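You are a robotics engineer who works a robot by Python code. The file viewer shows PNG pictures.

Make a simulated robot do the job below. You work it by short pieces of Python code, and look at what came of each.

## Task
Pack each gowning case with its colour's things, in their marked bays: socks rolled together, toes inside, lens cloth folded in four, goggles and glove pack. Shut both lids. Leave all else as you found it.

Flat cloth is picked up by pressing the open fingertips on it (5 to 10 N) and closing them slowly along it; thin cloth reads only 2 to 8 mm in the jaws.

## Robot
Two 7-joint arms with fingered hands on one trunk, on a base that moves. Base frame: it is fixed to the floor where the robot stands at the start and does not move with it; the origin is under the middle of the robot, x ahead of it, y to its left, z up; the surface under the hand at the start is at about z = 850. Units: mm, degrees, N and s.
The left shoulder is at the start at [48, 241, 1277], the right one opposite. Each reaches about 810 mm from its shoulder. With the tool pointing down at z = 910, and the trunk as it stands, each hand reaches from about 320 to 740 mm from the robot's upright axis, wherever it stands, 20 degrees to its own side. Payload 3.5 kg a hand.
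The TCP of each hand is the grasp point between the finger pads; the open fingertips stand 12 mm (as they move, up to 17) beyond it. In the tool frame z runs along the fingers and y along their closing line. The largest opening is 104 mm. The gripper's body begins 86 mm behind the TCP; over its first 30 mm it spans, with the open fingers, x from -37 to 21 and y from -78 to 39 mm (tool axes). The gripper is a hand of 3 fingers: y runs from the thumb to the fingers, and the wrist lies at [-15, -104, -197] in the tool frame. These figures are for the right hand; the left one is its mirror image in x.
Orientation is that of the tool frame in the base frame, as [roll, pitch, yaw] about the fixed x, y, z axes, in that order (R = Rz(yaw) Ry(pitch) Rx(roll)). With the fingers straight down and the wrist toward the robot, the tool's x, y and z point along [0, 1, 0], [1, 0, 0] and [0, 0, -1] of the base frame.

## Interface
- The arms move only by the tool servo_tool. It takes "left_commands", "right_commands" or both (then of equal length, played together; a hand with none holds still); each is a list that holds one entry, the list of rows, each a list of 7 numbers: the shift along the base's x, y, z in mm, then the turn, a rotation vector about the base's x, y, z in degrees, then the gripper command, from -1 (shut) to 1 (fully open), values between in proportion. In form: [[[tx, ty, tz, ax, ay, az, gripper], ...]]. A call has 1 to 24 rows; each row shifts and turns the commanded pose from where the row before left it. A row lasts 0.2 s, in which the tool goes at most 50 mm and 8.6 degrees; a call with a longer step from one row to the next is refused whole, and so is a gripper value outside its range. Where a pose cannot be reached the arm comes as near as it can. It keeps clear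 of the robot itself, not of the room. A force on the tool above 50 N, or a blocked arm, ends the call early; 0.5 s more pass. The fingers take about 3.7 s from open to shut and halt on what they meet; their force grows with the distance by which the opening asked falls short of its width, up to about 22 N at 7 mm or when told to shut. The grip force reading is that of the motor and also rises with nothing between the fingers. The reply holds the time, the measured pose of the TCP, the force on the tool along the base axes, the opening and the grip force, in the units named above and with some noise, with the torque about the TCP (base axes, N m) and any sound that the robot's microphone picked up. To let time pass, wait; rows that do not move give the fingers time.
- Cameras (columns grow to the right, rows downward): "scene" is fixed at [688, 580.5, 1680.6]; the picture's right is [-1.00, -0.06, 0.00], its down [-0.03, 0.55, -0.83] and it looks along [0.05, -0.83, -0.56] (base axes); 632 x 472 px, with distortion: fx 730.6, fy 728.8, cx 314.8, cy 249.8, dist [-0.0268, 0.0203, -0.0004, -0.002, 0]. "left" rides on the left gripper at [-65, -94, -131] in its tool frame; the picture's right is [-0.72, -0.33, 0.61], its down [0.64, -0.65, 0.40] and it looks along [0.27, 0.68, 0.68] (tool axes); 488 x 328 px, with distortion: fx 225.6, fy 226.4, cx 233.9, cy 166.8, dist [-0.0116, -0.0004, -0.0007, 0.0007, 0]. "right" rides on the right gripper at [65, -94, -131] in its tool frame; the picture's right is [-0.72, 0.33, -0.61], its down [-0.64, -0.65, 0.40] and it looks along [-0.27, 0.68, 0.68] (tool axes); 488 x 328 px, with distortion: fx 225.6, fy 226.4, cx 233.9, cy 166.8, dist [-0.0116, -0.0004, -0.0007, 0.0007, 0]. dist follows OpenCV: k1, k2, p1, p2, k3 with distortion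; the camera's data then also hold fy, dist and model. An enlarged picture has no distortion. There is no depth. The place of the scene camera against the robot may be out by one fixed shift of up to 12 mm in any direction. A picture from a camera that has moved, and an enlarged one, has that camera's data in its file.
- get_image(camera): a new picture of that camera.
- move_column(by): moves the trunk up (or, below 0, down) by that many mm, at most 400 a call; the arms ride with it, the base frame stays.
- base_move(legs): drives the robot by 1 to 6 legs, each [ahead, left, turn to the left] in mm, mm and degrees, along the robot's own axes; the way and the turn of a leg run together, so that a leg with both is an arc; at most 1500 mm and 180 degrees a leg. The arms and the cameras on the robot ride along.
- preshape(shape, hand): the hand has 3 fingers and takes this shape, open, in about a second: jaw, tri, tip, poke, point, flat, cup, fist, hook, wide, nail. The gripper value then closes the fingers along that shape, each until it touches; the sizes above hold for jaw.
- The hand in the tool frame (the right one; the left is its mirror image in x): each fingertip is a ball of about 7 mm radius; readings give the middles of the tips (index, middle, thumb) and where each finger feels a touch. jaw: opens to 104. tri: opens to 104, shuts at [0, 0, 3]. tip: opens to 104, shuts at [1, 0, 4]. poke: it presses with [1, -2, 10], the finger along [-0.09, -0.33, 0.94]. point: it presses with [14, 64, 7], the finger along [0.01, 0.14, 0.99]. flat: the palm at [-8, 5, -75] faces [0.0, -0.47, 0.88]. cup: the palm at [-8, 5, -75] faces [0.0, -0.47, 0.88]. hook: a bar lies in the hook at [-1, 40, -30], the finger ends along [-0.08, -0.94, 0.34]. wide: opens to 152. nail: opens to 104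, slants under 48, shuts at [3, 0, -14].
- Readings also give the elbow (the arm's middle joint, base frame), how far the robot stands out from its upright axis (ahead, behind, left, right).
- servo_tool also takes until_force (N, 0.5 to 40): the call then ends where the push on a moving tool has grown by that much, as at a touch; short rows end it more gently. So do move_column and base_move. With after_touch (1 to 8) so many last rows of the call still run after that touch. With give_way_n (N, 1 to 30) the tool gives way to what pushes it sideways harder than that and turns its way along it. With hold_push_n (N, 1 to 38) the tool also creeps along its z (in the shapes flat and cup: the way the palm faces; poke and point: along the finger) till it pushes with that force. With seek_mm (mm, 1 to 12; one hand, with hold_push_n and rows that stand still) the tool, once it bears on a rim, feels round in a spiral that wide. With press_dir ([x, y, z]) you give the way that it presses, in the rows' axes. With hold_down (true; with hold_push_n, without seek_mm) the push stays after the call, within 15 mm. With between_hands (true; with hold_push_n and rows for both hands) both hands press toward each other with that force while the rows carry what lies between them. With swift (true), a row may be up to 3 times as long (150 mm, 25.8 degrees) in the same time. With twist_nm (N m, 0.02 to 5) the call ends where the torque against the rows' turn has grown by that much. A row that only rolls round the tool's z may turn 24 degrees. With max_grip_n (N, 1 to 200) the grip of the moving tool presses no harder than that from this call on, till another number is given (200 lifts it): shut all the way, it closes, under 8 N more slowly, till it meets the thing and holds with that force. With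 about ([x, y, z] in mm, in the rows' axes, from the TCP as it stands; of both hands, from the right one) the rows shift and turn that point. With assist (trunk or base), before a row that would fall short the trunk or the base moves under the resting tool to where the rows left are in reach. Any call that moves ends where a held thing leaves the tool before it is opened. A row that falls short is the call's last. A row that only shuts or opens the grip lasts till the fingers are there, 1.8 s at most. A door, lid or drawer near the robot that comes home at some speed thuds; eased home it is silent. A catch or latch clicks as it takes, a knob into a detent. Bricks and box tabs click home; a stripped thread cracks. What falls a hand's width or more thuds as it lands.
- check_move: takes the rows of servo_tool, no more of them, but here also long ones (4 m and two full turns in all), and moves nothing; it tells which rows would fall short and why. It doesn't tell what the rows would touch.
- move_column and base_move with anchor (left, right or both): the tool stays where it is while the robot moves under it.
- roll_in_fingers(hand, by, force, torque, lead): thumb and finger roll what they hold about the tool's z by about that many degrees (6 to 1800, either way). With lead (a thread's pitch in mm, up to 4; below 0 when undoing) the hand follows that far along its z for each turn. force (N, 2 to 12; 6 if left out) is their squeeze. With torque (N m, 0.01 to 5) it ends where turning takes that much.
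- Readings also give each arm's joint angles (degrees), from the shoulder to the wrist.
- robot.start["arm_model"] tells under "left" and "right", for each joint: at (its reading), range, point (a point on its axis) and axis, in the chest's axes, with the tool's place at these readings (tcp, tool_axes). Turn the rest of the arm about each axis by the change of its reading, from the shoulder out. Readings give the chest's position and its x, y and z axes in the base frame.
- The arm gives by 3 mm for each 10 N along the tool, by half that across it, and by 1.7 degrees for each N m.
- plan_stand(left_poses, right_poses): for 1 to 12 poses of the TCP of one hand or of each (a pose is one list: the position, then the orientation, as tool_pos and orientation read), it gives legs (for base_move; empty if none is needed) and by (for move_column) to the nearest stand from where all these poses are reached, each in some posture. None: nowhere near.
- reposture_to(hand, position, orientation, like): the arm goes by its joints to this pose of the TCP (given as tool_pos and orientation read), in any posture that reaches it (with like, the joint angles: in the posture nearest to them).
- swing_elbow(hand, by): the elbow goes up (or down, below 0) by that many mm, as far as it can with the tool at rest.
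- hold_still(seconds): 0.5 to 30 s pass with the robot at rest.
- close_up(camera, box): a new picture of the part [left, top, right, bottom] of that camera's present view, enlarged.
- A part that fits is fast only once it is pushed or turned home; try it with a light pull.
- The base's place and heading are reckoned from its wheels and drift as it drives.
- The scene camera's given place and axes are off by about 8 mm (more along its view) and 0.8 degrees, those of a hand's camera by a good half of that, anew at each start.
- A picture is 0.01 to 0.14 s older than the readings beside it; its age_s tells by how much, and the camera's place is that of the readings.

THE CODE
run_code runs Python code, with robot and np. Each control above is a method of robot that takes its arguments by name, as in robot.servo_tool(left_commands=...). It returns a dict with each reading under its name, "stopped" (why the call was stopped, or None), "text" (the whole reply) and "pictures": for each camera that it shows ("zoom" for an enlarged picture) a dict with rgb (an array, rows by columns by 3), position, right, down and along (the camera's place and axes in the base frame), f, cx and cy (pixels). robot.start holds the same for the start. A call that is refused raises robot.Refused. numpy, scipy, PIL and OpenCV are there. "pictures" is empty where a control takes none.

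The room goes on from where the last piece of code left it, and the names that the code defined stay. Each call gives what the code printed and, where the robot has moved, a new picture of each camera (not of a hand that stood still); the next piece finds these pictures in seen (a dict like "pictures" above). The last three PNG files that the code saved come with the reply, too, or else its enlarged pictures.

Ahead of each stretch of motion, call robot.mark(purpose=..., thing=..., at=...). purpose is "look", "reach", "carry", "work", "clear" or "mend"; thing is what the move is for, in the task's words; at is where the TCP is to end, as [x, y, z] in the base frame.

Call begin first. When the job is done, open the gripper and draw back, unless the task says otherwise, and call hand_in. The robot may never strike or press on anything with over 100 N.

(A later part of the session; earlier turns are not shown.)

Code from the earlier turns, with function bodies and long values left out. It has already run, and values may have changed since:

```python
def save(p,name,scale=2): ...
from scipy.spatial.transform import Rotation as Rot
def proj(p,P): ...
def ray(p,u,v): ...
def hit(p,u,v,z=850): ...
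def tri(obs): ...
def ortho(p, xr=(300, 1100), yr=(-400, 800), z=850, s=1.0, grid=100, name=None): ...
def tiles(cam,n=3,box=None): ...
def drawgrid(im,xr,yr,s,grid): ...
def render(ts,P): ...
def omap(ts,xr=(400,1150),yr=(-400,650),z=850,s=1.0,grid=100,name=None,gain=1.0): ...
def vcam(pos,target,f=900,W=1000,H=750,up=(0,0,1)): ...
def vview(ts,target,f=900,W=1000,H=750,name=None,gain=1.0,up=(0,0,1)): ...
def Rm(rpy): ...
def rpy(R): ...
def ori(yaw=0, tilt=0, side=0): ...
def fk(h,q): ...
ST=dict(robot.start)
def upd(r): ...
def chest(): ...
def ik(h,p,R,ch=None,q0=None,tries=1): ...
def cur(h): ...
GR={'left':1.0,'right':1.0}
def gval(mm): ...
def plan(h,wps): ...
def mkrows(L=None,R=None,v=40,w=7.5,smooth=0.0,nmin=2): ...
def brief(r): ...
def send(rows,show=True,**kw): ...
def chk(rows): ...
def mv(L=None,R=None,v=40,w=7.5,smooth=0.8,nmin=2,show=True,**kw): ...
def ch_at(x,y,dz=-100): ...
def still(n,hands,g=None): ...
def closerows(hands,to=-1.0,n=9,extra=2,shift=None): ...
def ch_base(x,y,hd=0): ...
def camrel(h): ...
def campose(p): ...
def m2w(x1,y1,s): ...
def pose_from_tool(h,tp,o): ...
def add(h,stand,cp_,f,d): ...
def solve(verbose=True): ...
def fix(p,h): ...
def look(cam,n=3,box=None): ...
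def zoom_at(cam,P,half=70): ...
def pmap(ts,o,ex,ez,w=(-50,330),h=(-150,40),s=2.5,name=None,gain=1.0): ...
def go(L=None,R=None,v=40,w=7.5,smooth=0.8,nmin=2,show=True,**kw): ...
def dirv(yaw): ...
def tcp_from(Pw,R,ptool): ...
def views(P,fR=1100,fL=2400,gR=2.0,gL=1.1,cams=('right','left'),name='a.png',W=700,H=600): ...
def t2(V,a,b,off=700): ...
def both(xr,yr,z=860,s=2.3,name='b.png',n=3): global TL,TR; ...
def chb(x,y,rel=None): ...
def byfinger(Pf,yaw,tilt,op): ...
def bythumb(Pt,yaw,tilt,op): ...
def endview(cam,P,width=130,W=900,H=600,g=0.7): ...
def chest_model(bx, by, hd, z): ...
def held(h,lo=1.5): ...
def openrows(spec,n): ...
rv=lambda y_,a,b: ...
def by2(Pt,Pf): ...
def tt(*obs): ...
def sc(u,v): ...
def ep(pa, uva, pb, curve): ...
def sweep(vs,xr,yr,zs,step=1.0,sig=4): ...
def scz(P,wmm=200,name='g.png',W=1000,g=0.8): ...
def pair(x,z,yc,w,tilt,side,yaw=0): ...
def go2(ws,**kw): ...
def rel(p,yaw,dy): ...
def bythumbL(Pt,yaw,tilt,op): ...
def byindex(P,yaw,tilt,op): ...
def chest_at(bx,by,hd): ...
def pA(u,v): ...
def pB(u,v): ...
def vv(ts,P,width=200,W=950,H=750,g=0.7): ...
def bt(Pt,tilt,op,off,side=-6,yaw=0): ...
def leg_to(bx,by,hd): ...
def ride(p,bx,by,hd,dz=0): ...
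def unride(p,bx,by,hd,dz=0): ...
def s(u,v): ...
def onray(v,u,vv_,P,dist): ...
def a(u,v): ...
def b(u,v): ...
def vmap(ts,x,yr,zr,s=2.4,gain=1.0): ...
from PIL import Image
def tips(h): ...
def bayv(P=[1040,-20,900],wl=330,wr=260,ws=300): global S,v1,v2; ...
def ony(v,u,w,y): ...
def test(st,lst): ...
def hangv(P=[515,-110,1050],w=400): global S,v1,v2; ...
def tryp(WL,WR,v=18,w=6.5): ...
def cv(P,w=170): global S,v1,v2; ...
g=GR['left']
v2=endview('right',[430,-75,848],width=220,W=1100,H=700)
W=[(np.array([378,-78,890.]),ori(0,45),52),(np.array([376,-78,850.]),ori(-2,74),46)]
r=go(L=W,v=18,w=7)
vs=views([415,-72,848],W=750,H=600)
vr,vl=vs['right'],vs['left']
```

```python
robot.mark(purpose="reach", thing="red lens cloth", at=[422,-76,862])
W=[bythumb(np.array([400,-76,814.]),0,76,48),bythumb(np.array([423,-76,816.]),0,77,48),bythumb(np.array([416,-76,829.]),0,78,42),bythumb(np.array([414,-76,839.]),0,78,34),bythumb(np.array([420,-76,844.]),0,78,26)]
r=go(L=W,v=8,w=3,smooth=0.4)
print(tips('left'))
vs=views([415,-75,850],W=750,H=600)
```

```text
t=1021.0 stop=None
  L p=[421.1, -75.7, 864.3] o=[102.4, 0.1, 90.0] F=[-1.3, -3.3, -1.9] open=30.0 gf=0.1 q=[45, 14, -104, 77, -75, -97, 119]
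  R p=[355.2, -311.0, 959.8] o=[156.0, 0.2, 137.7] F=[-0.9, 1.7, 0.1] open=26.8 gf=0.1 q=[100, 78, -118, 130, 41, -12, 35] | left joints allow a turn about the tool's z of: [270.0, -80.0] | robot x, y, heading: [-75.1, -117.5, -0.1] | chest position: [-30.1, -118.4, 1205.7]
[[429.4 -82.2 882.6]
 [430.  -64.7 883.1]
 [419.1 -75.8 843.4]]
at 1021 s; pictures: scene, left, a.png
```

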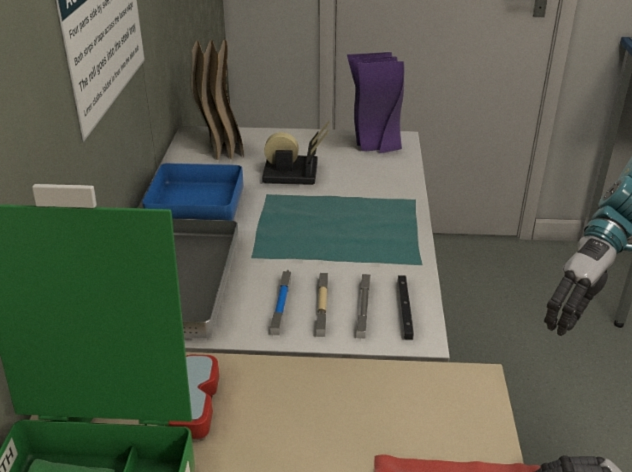

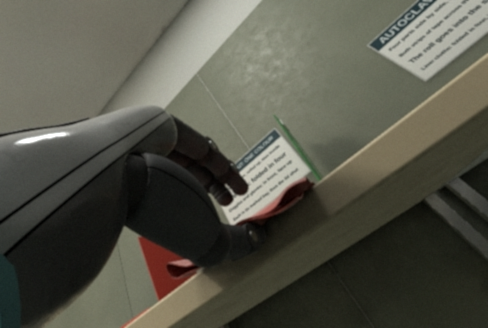

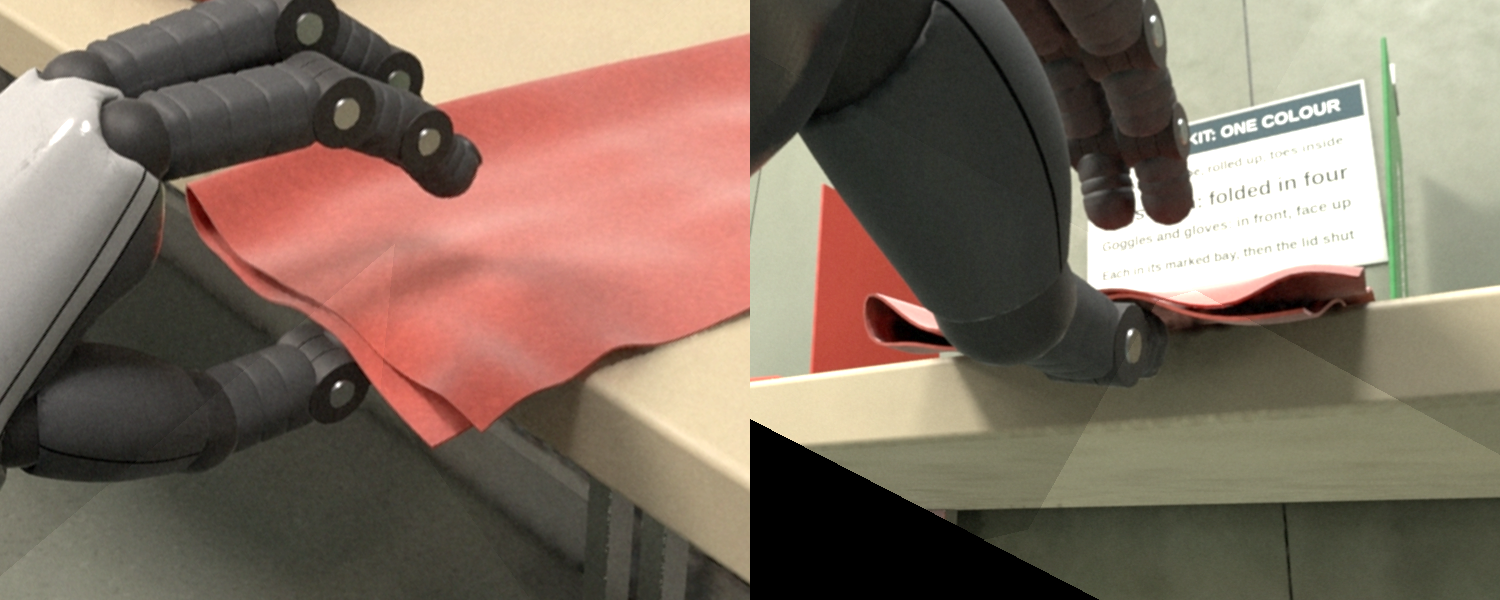

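```python
r=send(closerows(['left'],n=6,extra=2,shift={'left':[0,0,-9.5]}),max_grip_n=16)
print(tips('left'))
vs=views([415,-75,850],W=750,H=600)
```

```text
t=1023.1 stop=None
  L p=[421.3, -75.5, 854.6] o=[102.3, 0.1, 90.0] F=[-1.2, -3.3, 1.2] open=0.0 gf=16.3 q=[44, 13, -104, 74, -75, -97, 121]
  R p=[355.2, -311.0, 959.8] o=[156.0, 0.2, 137.7] F=[-1.0, 1.8, 0.1] open=26.8 gf=0.1 q=[100, 78, -118, 130, 41, -12, 35] | left_mean force: [-1.08, -3.63, 0.07] | right_mean force: [-0.91, 1.84, -0.02] | left joints allow a turn about the tool's z of: [270.0, -80.0] | robot x, y, heading: [-75.1, -117.5, -0.1] | chest position: [-30.1, -118.4, 1205.7]
[[426.8 -82.4 857.5]
 [426.5 -64.8 857.6]
 [422.3 -76.1 843.5]]
at 1024 s; pictures: scene, left, a.png
```

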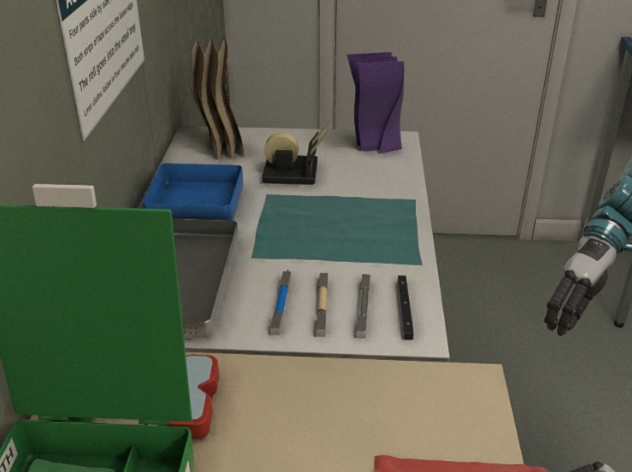

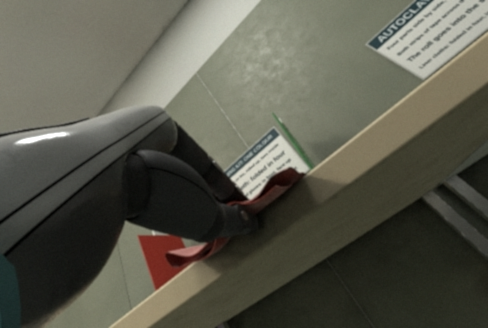

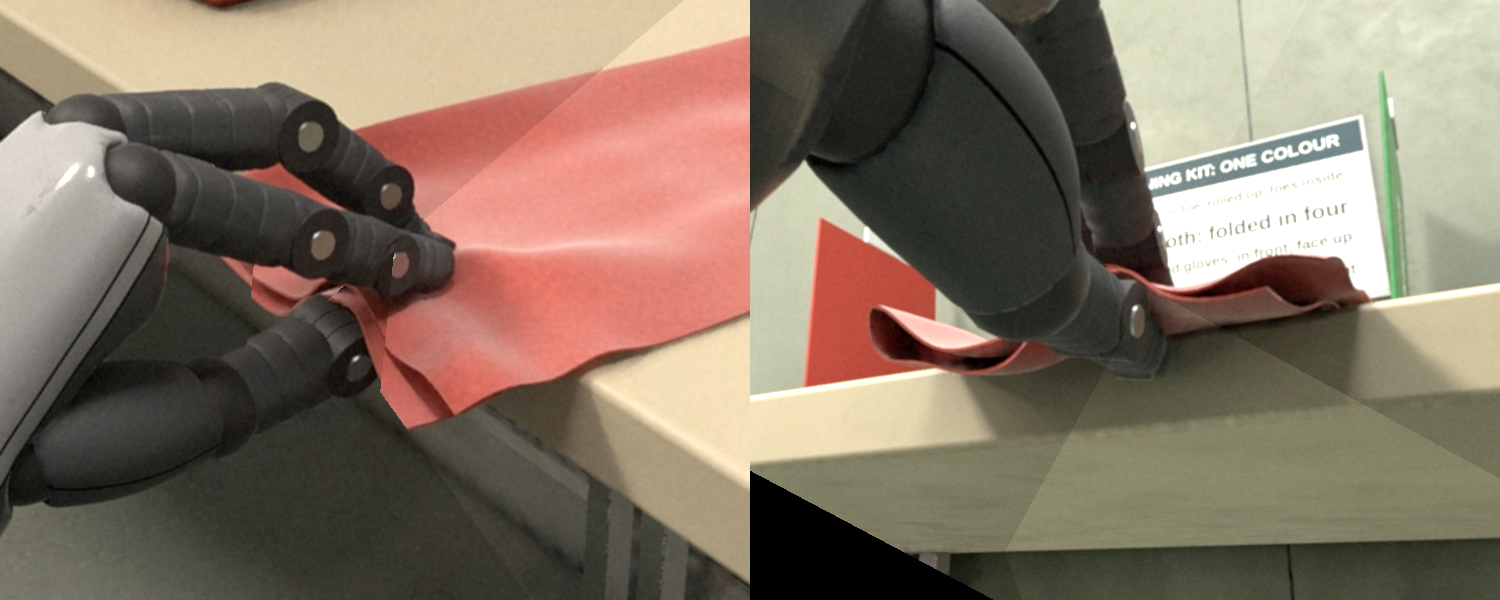

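```python
robot.mark(purpose="carry", thing="red lens cloth", at=[440,-76,960])
r=go(L=[(np.array([421,-76,875.]),ori(0,76),0),(np.array([426,-76,915.]),ori(0,64),0)],v=8,w=4)
print(tips('left'))
vs=views([440,-75,905],W=750,H=600)
```

```text
t=1025.7 stop=None
  L p=[425.5, -75.5, 914.5] o=[115.9, 0.0, 90.0] F=[-1.2, -3.2, -1.6] open=0.0 gf=16.1 q=[50, 21, -98, 102, -60, -92, 101]
  R p=[355.3, -311.0, 959.8] o=[156.0, 0.2, 137.7] F=[-0.9, 2.1, -0.1] open=26.8 gf=0.0 q=[101, 78, -118, 130, 41, -12, 35] | left joints allow a turn about the tool's z of: [300.0, -110.0] | robot x, y, heading: [-75.1, -117.5, -0.1] | chest position: [-29.9, -118.4, 1205.1]
[[431.3 -77.7 916.1]
 [432.  -65.8 915.5]
 [424.9 -72.8 904.9]]
at 1026 s; pictures: scene, left, a.png
```

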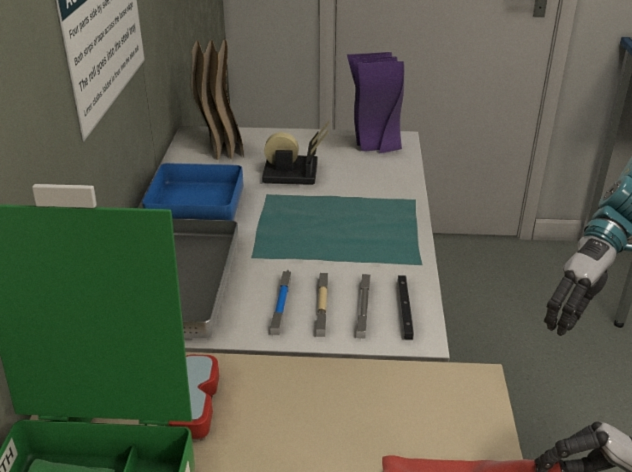

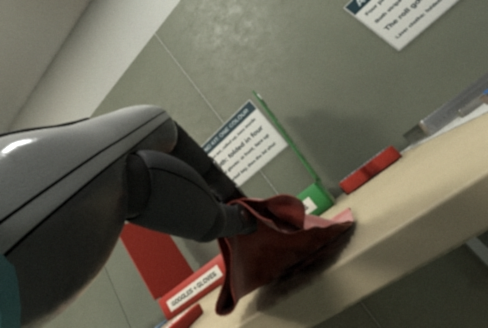

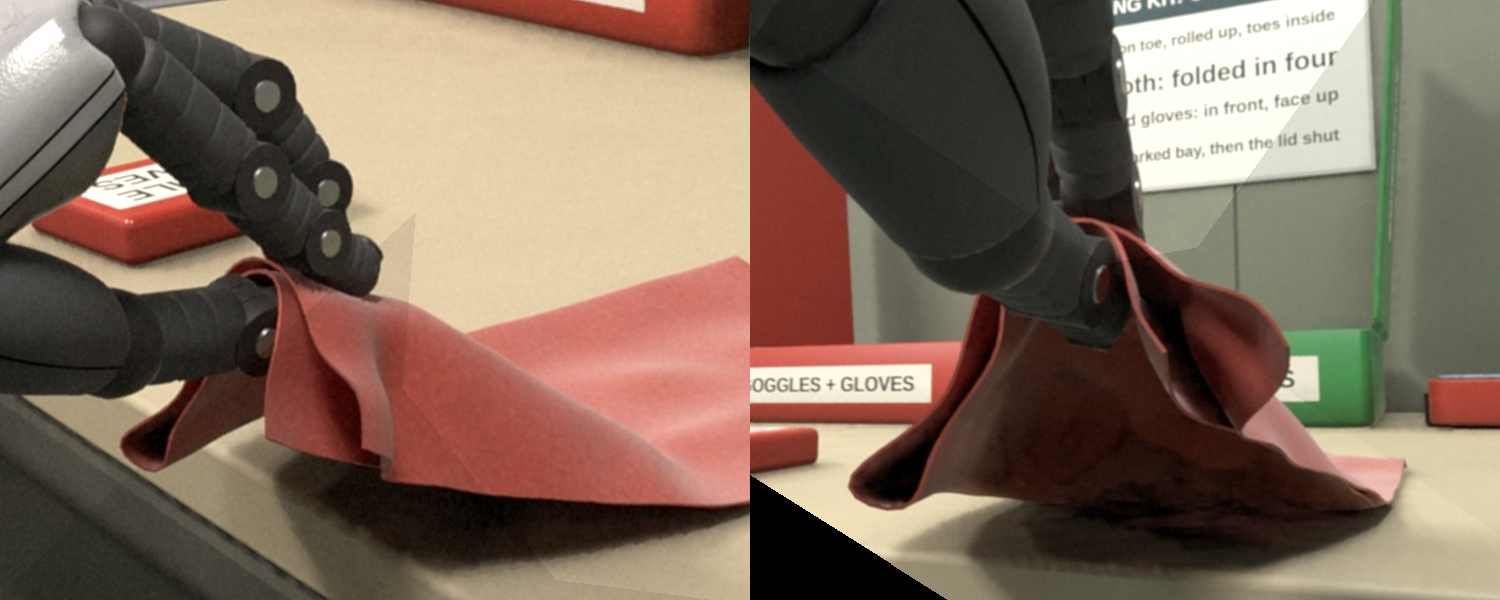

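```python
robot.mark(purpose="carry", thing="red lens cloth", at=[500,-40,1172])
pr,Rr=cur('right')
WL=[(np.array([442,-75,975.]),ori(0,46),0),(np.array([470,-70,1050.]),ori(0,24),0),(np.array([490,-60,1110.]),ori(6,10),0),(np.array([500,-40,1172.]),ori(15,5),0)]
WR=[(np.array([375,-300,990.]),ori(50,20),27),(np.array([400,-290,1030.]),ori(52,15),27),(np.array([415,-283,1062.]),ori(54,12),27),(np.array([420,-280,1085.]),ori(55,10),27)]
r=go(L=WL,R=WR,v=18,w=6)
upd(robot.hold_still(seconds=1.5))
v1=endview('left',[500,-40,1040],width=260,W=700,H=700)
v2=endview('right',[500,-40,1065],width=330,W=700,H=700)
Image.fromarray(np.hstack([v1['rgb'],v2['rgb']])).save('a.png')
S=scz([500,-40,1065],wmm=380,name='g.png')
print(tips('left'))
```

```text
t=1029.6 stop=None
  L p=[500.0, -40.8, 1171.6] o=[174.9, 0.1, 104.8] F=[0.7, -1.5, -0.6] open=0.0 gf=15.7 q=[97, 13, -59, 88, 43, -111, 68]
  R p=[419.7, -279.5, 1084.8] o=[169.8, -0.2, 144.9] F=[-1.8, 1.1, -0.9] open=26.8 gf=0.1 q=[123, 57, -112, 112, 107, -38, -6] | left joints allow a turn about the tool's z of: [130.0, -70.0] | right joints allow a turn about the tool's z of: [190.0, -170.0] | robot x, y, heading: [-75.1, -117.5, -0.1] | chest position: [-30.3, -118.4, 1206.3]
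[[ 503.3  -41.6 1168.8]
 [ 501.1  -29.5 1167.2]
 [ 490.7  -41.2 1167.2]]
at 1032 s; pictures: scene, right, left, a.png, g.png
```

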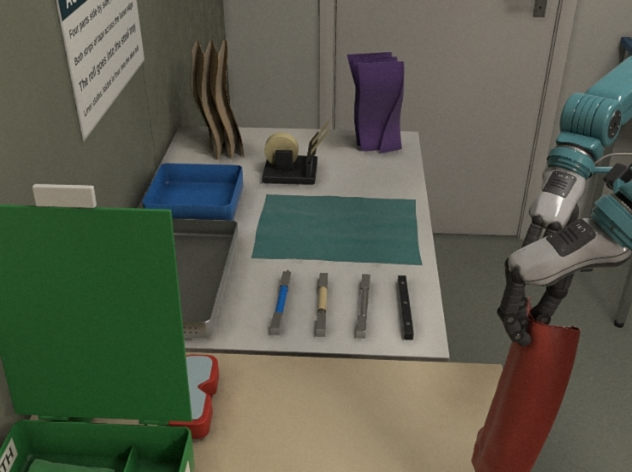

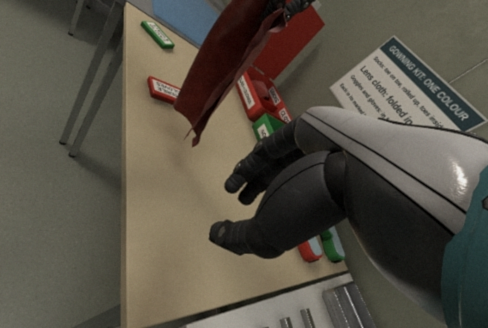

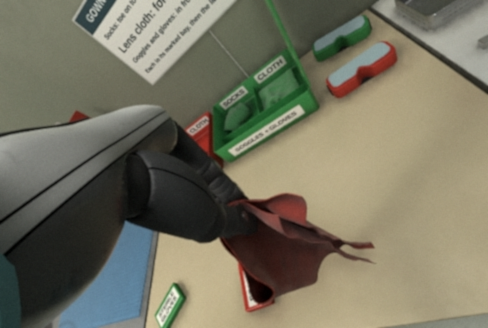

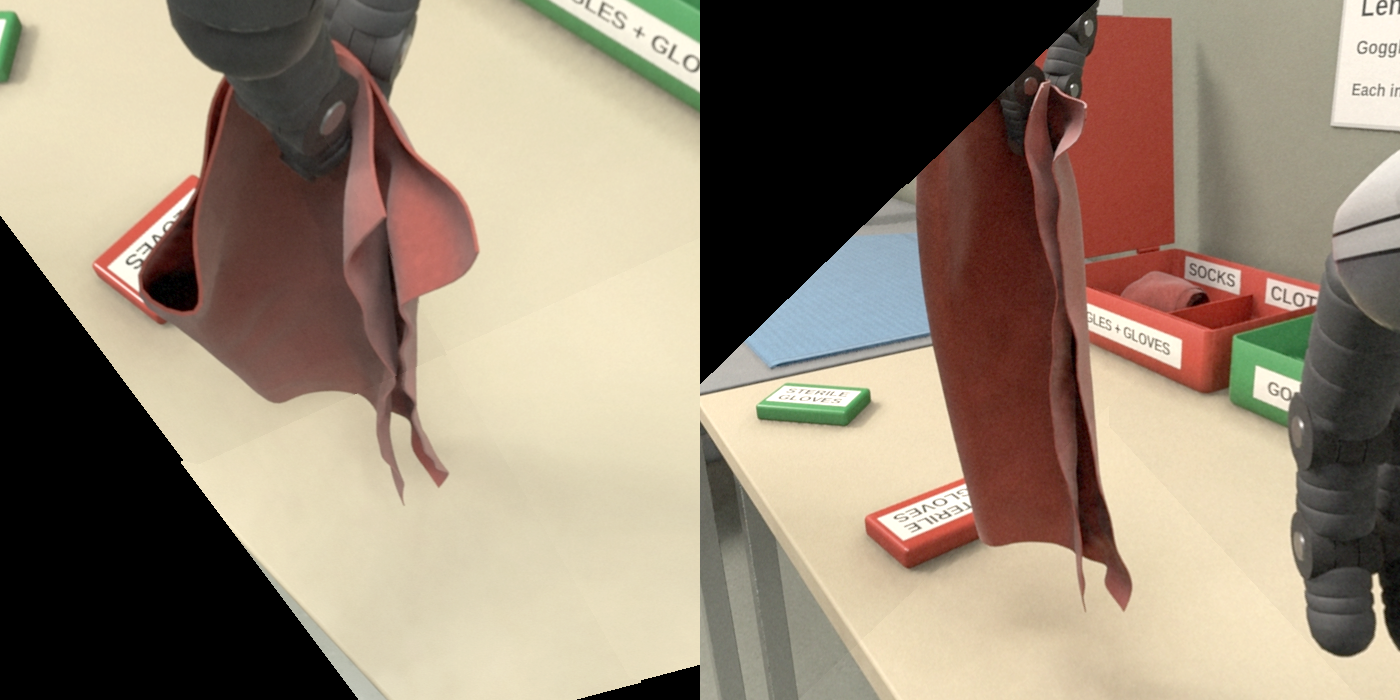

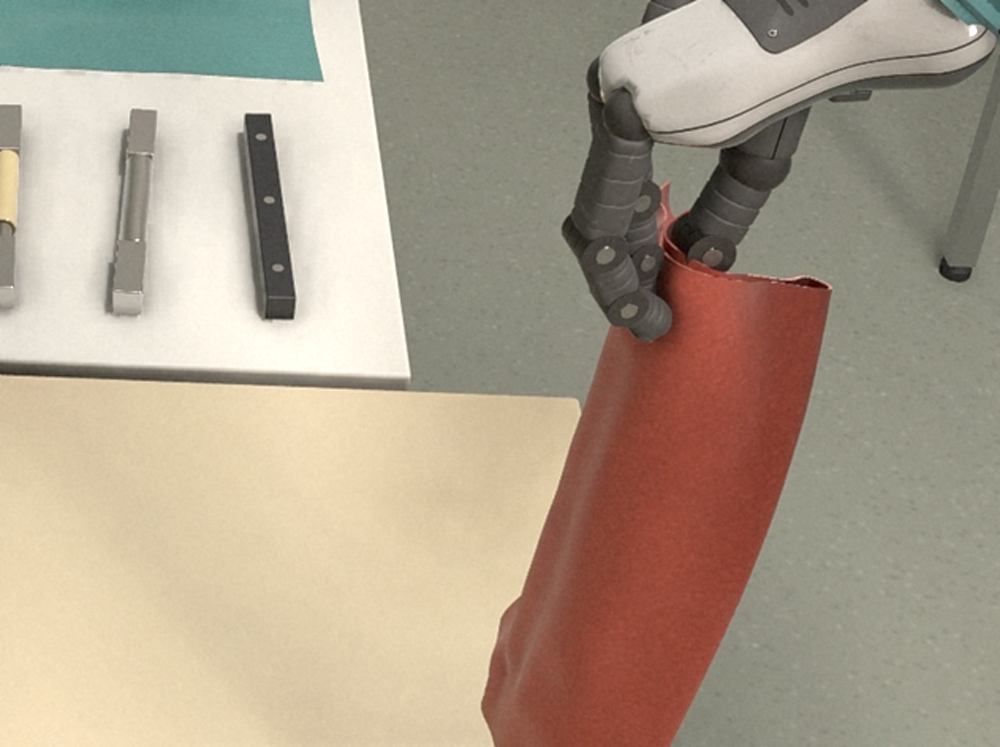

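```python
print('inner',tt((v1,404,505),(v2,386,612)),'outer',tt((v1,442,487),(v2,426,610)),'tube',tt((v1,272,402),(v2,286,544)))
print('mid',ep(v1,(358,393),v2,[(286,544),(330,542),(370,548),(405,563)]))
print('tube top',tt((v1,160,312),(S,830,290)),'top corners',tt((v1,385,215),(v2,346,84)),tt((v1,478,250),(v2,386,104)))
st=(243,100,-19); ch=chest_at(*st); ch=(ch[0]+Rot.from_euler('z',st[2],degrees=True).apply([24,0,-70]),ch[1]); print(ch[0])
for p,R in [([945,305,1165],ori(-16,3)),([1112,305,1020],ori(0,18)),([1133,305,962],ori(-3,30)),([1040,305,887],ori(-4,27)),([938,125,866],ori(-90,0)),([938,310,866],ori(-90,0)),([531,445,862],ori(-45,0)),([533,168,862],ori(-176,0))]:
    e,q,el=ik('left',p,R,ch=ch,tries=4); print(p,round(e,1),q.round(),el.round())
```

```text
inner ([492.7, -82.3, 946.6], array([0.4, 0.4])) outer ([512.3, -88.6, 943.4], array([0.5, 0.5])) tube ([485.1, 0.8, 941.5], array([0.3, 0.3]))
mid (array([519.1, -26.4, 941.8]), np.float64(0.12))
tube top ([435.7, -50.1, 1164.4], array([2.2, 2.2])) top corners ([473.4, -75.9, 1185.5], array([0.6, 0.6])) ([482.7, -89.3, 1178.9], array([0., 0.]))
[ 307.9   76.8 1136.3]
[945, 305, 1165] 0.0 [ 98.  52. -42.  77.  62. -99.  15.] [ 667.  447. 1157.]
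[1112, 305, 1020] 0.0 [ 88.  43. -56.  51.  45. -55.  26.] [ 690.  396. 1110.]
[1133, 305, 962] 0.0 [ 79.  46. -63.  54.  36. -33.  40.] [ 678.  415. 1075.]
[1040, 305, 887] 0.0 [ 65.  61. -66.  84.  20. -39.  66.] [ 628.  486. 1053.]
[938, 125, 866] 0.0 [ 72.  25. -35.  46.  77. -85. -65.] [ 690.  321. 1034.]
[938, 310, 866] 0.0 [ 69.  41. -28.  40.  81. -95. -83.] [ 674.  406. 1045.]
[531, 445, 862] 0.1 [  27.  140. -100.  140. -133.  -25. -169.] [ 405.  527. 1332.]
[533, 168, 862] 0.0 [  43.   40.  -46.  134.  101. -109.  -70.] [613. 416. 948.]
at 1032 s; pictures: none, as the robot has not moved
```

```python
pl,_=cur('left'); e=ride(pl,*st)
robot.mark(purpose="carry", thing="red lens cloth", at=[float(x) for x in e.round()])
r=upd(robot.base_move(legs=[leg_to(*st)])); brief(r)
r=upd(robot.move_column(by=-72,anchor='both')); brief(r)
robot.mark(purpose="carry", thing="red lens cloth", at=[948,312,1168])
WL=[(np.array([882,150,1172.]),ori(0,4),0),(np.array([948,312,1168.]),ori(3,3),0)]
WR=[(np.array([725,-90,1055.]),ori(35,10),27),(np.array([800,45,1020.]),ori(37,10),27)]
r=go(L=WL,R=WR,v=22,w=5)
upd(robot.hold_still(seconds=2))
def bayr(P=[1040,318,900],wl=260,wr=330):
    global v1,v2
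    v1=endview('left',P,width=wl,W=750,H=750)
    v2=endview('right',P,width=wr,W=750,H=750)
    Image.fromarray(np.hstack([v1['rgb'],v2['rgb']])).save('a.png')
bayr([985,318,960],300,400)
both((880,1160),(210,430),z=890,s=2.6)
```

```text
t=1034.3 stop=None
  L p=[815.1, -25.8, 1171.9] o=[175.2, 0.0, 85.9] F=[-0.1, -1.1, -0.5] open=0.0 gf=16.2 q=[97, 13, -59, 88, 43, -112, 68]
  R p=[660.8, -225.5, 1084.9] o=[169.8, -0.2, 125.6] F=[-0.5, 1.7, -0.6] open=26.8 gf=0.0 q=[123, 57, -111, 112, 107, -38, -6] | robot x, y, heading: [241.8, 86.7, -19.4] | chest position: [289.1, 75.3, 1206.3]
t=1036.2 stop=None
  L p=[815.1, -25.6, 1172.7] o=[175.1, 0.0, 85.9] F=[0.3, -1.0, -0.4] open=0.0 gf=15.6 q=[113, 12, -60, 84, 53, -115, 69]
  R p=[660.8, -225.6, 1085.5] o=[169.7, -0.2, 125.6] F=[-0.3, 2.0, -0.3] open=26.8 gf=0.0 q=[135, 59, -106, 113, 113, -48, -3] | robot x, y, heading: [242.2, 87.0, -19.4] | chest position: [311.1, 67.8, 1134.8]
t=1040.9 stop=None
  L p=[947.7, 311.6, 1167.1] o=[176.7, -0.3, 93.2] F=[0.9, -1.1, -0.4] open=0.0 gf=16.3 q=[121, 58, -74, 80, 67, -94, 38]
  R p=[799.9, 45.8, 1019.5] o=[170.0, 0.0, 126.8] F=[-0.4, 1.0, 0.2] open=26.8 gf=0.1 q=[124, 4, -108, 84, 92, -33, 31] | left joints allow a turn about the tool's z of: [70.0, -90.0] | right joints allow a turn about the tool's z of: [90.0, -70.0] | robot x, y, heading: [242.2, 87.0, -19.4] | chest position: [311.2, 67.8, 1134.6]
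at 1043 s; pictures: scene, right, left, a.png, b.png
```

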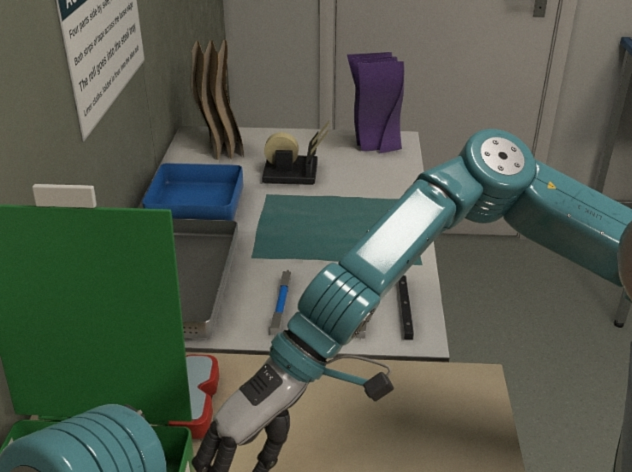

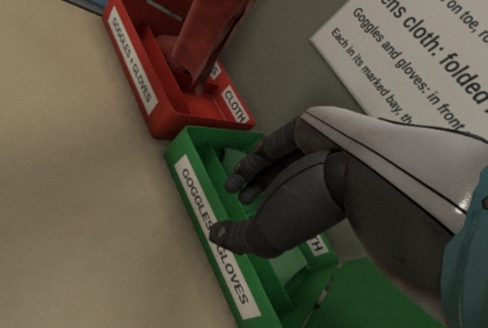

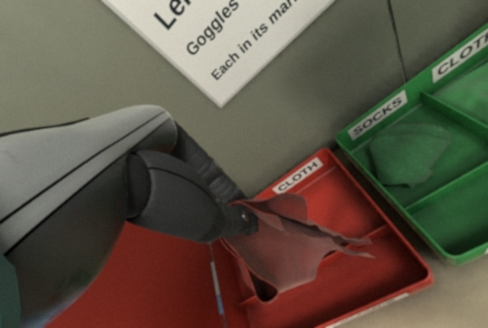

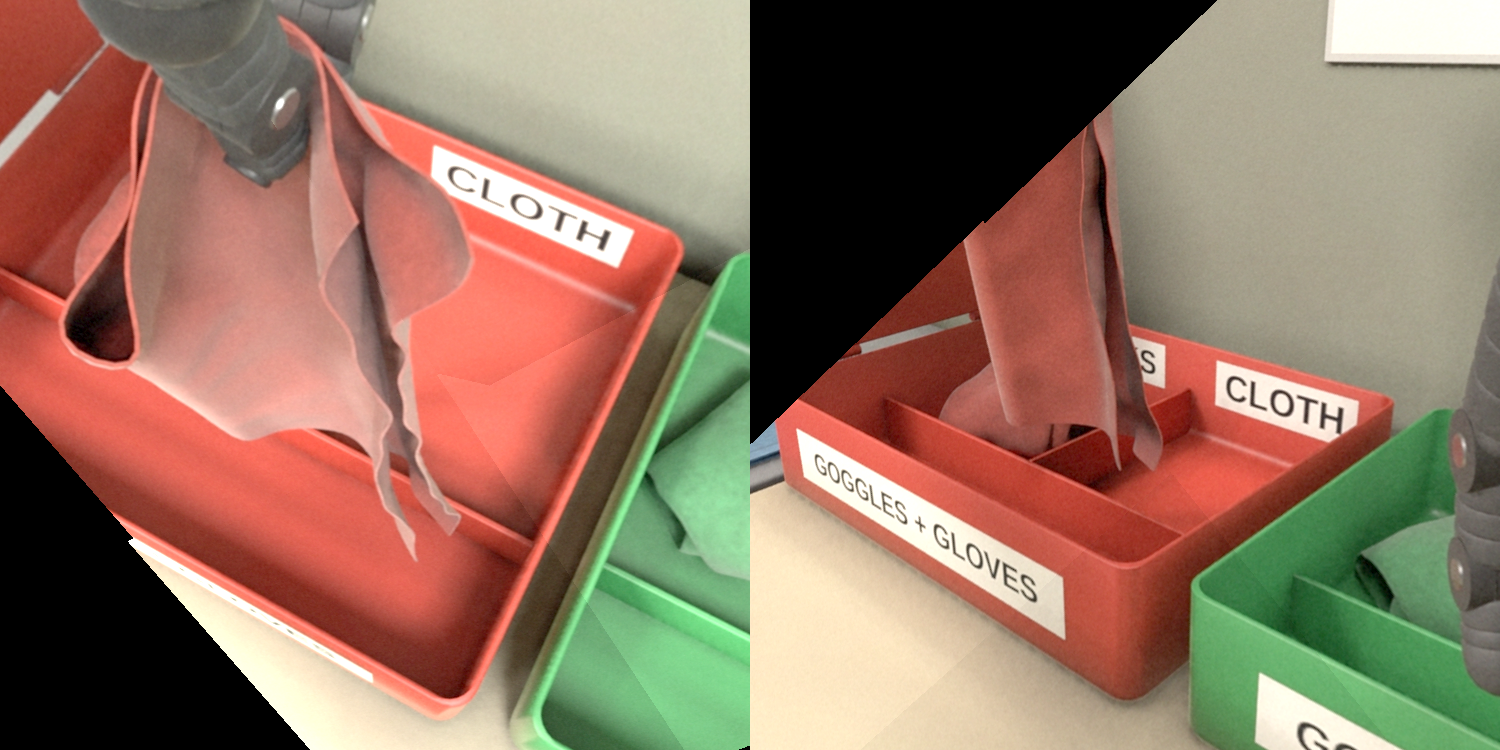

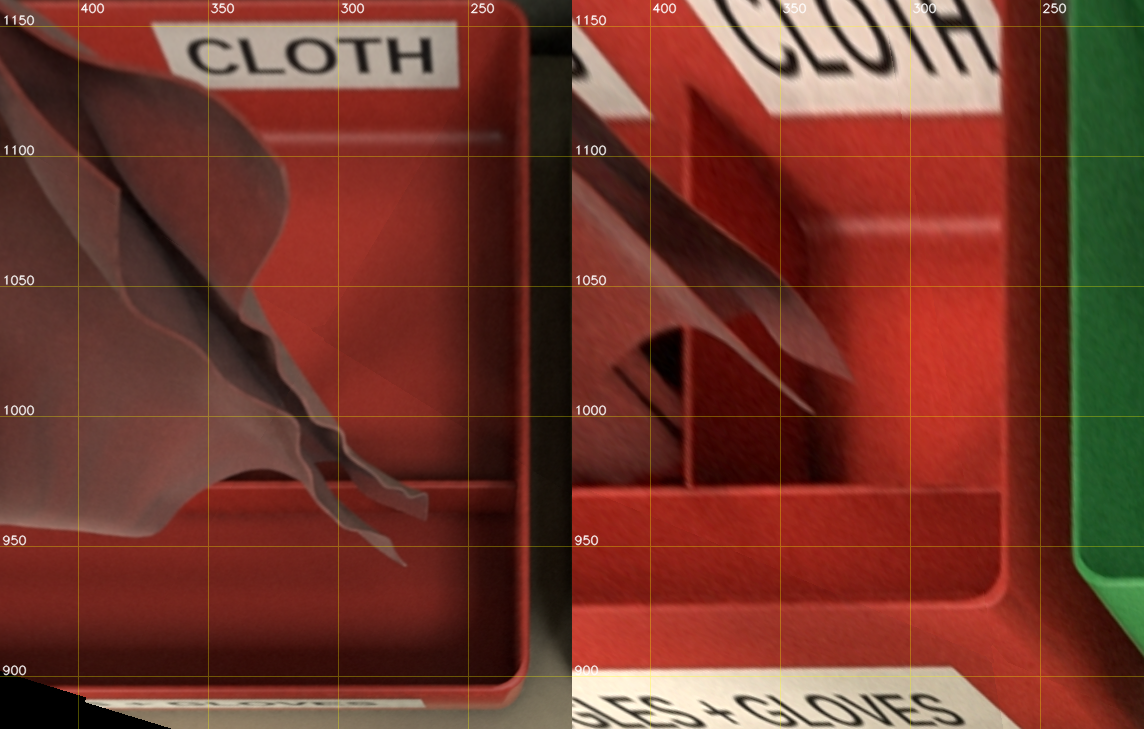

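```python
print('BR',tt((v1,680,238),(v2,641,398)),'FR',tt((v1,458,700),(v2,378,565)))
print('div right end',hit(v1,530,541,890).round(),'div',hit(v1,320,436,890).round(),hit(v1,0,270,890).round())
print('T',hit(v2,282,461,890).round(),'back',hit(v2,440,390,890).round(),'far left',hit(v2,137,399,890).round())
print('inner',tt((v1,417,562),(v2,370,472)),'outer',tt((v1,450,535),(v2,404,471)),'tube',tt((v1,243,440),(v2,264,421)))
print('mid',ep(v1,(330,431),v2,[(264,421),(300,425),(340,424),(362,432),(385,437)]))
```

```text
BR ([1131.0, 233.4, 925.3], array([0.8, 0.8])) FR ([894.9, 233.2, 924.2], array([0.4, 0.4]))
div right end [975. 233. 890.] div [973. 341. 890.] [973. 531. 890.]
T [974. 384. 890.] back [1125.  383.  890.] far left [968. 530. 890.]
inner ([930.3, 270.3, 940.5], array([0.6, 0.6])) outer ([947.1, 264.0, 936.7], array([0.5, 0.5])) tube ([941.7, 358.0, 935.3], array([1., 1.]))
mid (array([963.2, 327.6, 935.6]), np.float64(0.12))
at 1043 s; pictures: none, as the robot has not moved
```

```python
robot.mark(purpose="work", thing="red lens cloth", at=[1088,306,1022])
WL=[(np.array([957,308,1102.]),ori(2,3),0),(np.array([993,308,1080.]),ori(0,6),0),(np.array([1031,307,1048.]),ori(-3,10),0),(np.array([1063,306,1021.]),ori(-6,13),0),(np.array([1088,306,1022.]),ori(-8,16),0)]
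r=go(L=WL,v=11,w=4)
bayr([1025,310,920],280,330)
```

```text
t=1047.7 stop=None
  L p=[1088.0, 306.1, 1021.6] o=[164.5, 0.1, 82.0] F=[-0.5, -0.7, -0.7] open=0.0 gf=16.4 q=[101, 52, -78, 58, 67, -49, 21]
  R p=[800.0, 45.7, 1019.5] o=[170.0, 0.0, 126.7] F=[-0.5, 0.7, -0.3] open=26.8 gf=0.1 q=[124, 4, -108, 84, 92, -33, 31] | left joints allow a turn about the tool's z of: [30.0, -70.0] | robot x, y, heading: [242.2, 87.0, -19.4] | chest position: [311.4, 67.7, 1134.4]
at 1048 s; pictures: scene, left, a.png
```

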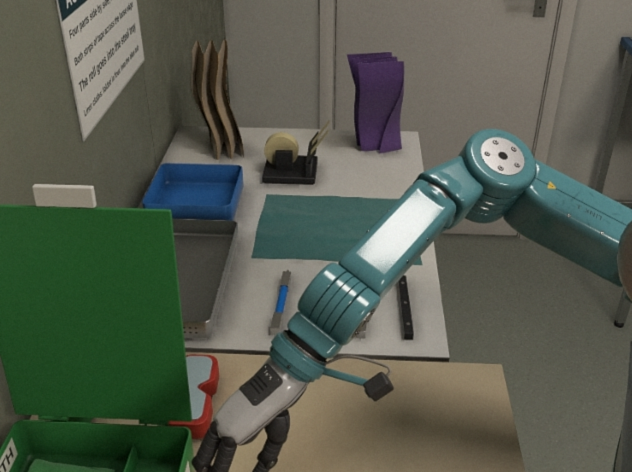

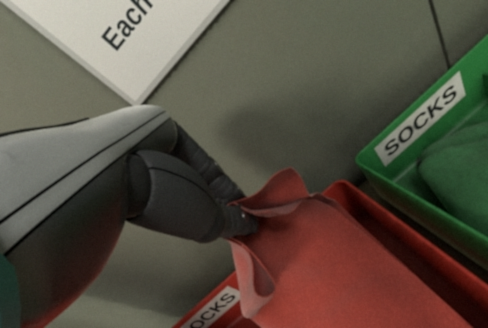

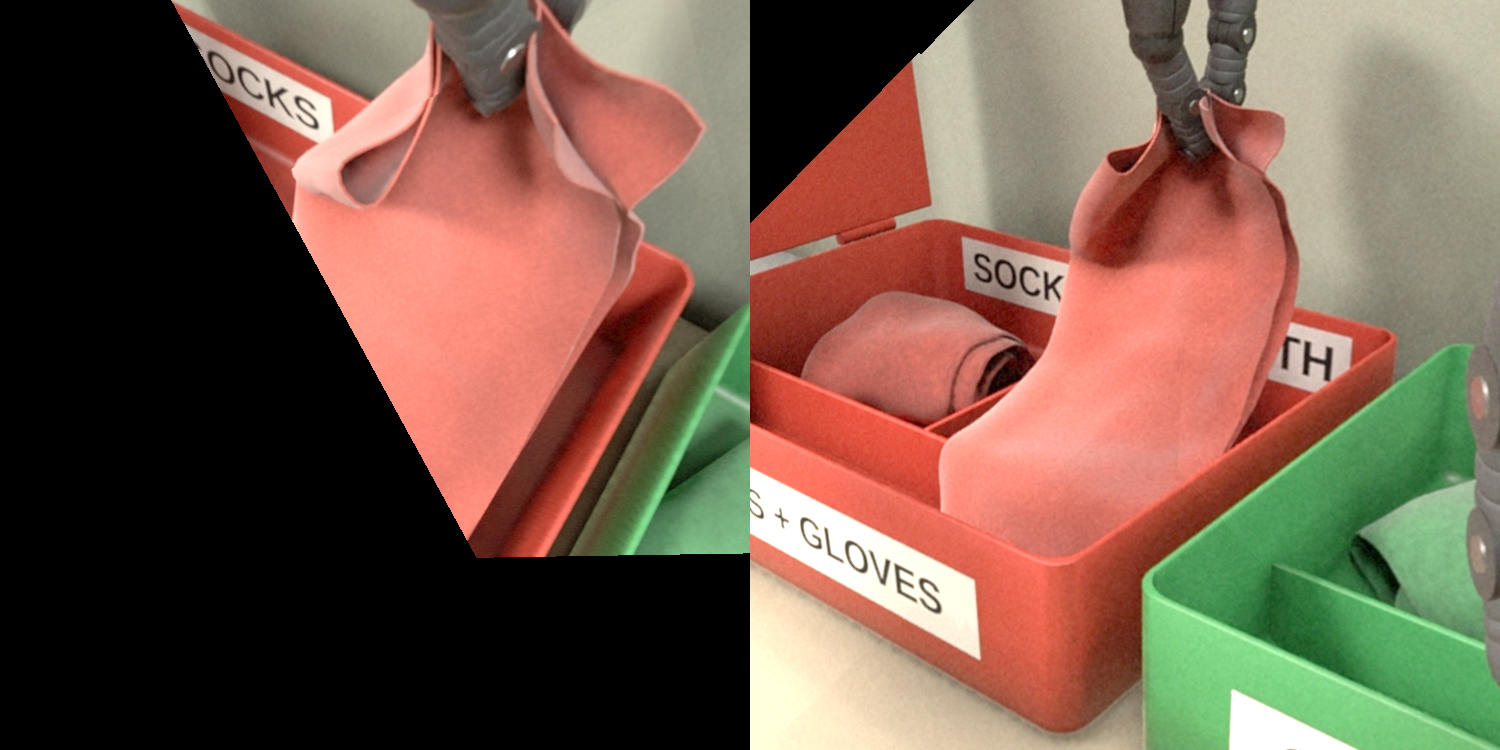

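```python
print(hit(v2,215,432,893).round())
robot.mark(purpose="work", thing="red lens cloth", at=[1105,305,1026])
r=go(L=[(np.array([1105,305,1026.]),ori(-9,18),0)],v=6,w=3)
bayr([1035,310,910],280,300)
```

```text
[979. 365. 893.]
t=1049.7 stop=None
  L p=[1104.9, 304.6, 1026.9] o=[162.0, 0.0, 80.9] F=[-0.7, -1.1, -0.9] open=0.0 gf=16.2 q=[101, 50, -77, 53, 68, -46, 16]
  R p=[799.9, 45.8, 1019.5] o=[170.0, 0.0, 126.7] F=[-0.7, 0.6, -0.2] open=26.8 gf=0.0 q=[124, 4, -108, 84, 92, -33, 31] | left joints allow a turn about the tool's z of: [20.0, -70.0] | robot x, y, heading: [242.2, 87.0, -19.4] | chest position: [311.3, 67.8, 1134.4]
at 1050 s; pictures: scene, left, a.png
```

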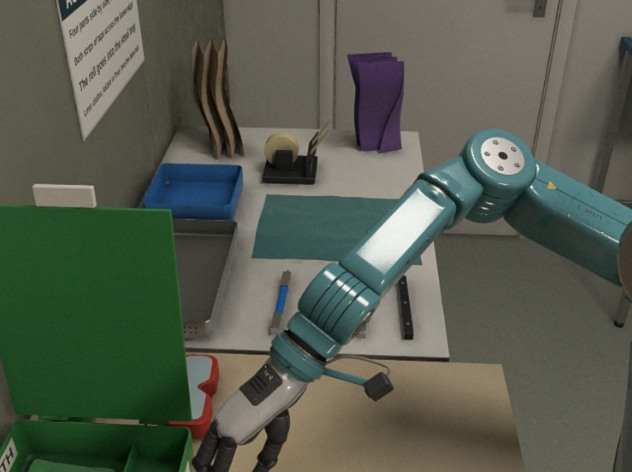

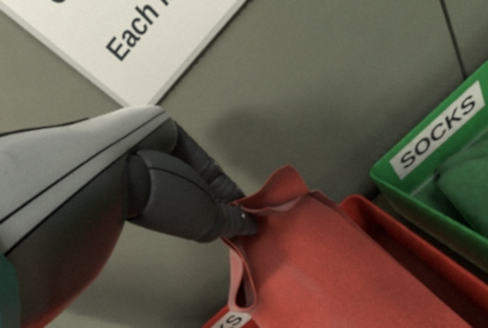

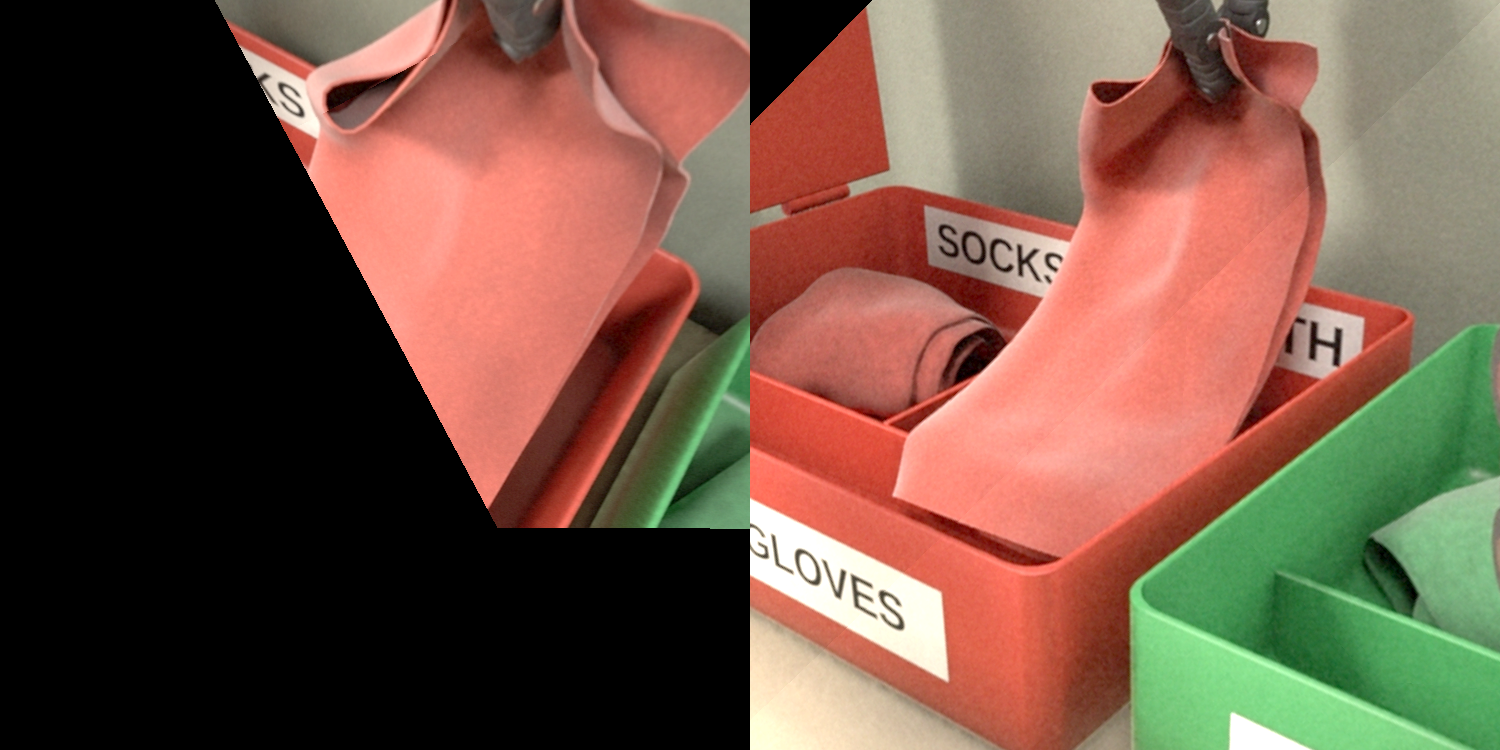

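```python
r=go(L=[(np.array([1122,305,1021.]),ori(-9,25),0)],v=6,w=3)
bayr([1035,310,910],280,300)
```

```text
t=1051.4 stop=None
  L p=[1122.1, 305.0, 1021.5] o=[154.6, 0.1, 80.9] F=[-1.8, -1.2, -1.3] open=0.0 gf=16.4 q=[97, 51, -77, 54, 63, -36, 21]
  R p=[799.7, 45.8, 1019.6] o=[170.0, 0.0, 126.7] F=[-0.5, 0.7, -0.3] open=26.8 gf=0.0 q=[124, 4, -108, 84, 92, -33, 31] | left joints allow a turn about the tool's z of: [0.0, -70.0] | robot x, y, heading: [242.2, 87.0, -19.4] | chest position: [311.0, 67.8, 1134.5]
at 1052 s; pictures: scene, left, a.png
```

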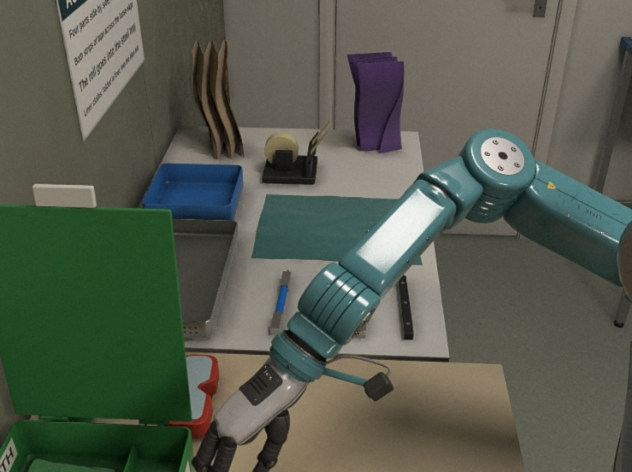

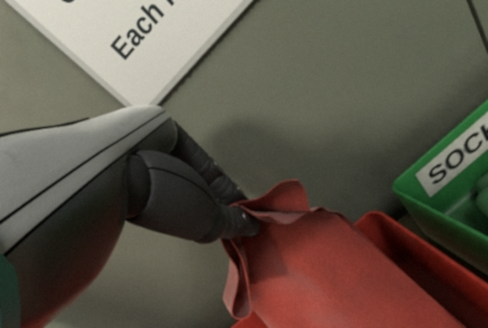

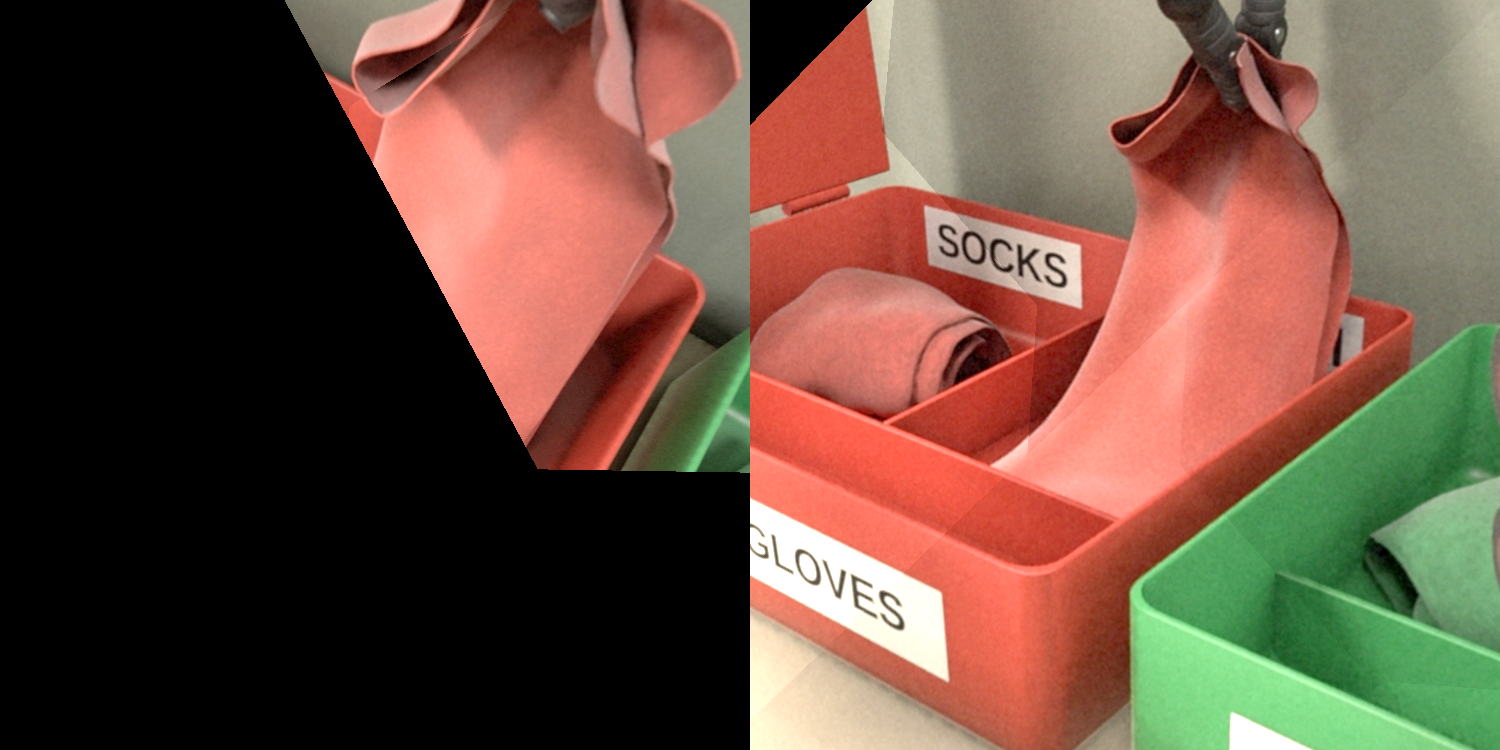

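```python
print('tube top',tt((v2,366,138),(v1,362,85)))
tube=[(366,138),(383,170),(387,205),(380,245),(366,295),(345,345),(315,398),(280,440),(243,464)]
for y0 in (358,365,372):
    P=np.array([ony(v2,u,w,y0) for u,w in tube]); L=np.linalg.norm(np.diff(P,axis=0),axis=1).sum(); print(y0,P[0].round(),P[-2].round(),P[-1].round(),round(L))
print('free edge pts',[ep(v1,uv,v2,[(580,190),(590,230),(578,290),(568,345),(562,385)])[0] for uv in [(668,215),(620,295),(580,360)]])
```

```text
tube top ([1071.6, 341.9, 993.5], array([0.7, 0.7]))
358 [1091.  358.  987.] [1030.  358.  867.] [1007.  358.  865.] 182
365 [1100.  365.  984.] [1038.  365.  861.] [1014.  365.  860.] 185
372 [1109.  372.  981.] [1045.  372.  856.] [1021.  372.  854.] 189
free edge pts [array([1102.8,  257.8,  972.3]), array([1096. ,  254.4,  940.8]), array([1084. ,  251.5,  912.7])]
at 1052 s; pictures: none, as the robot has not moved
```

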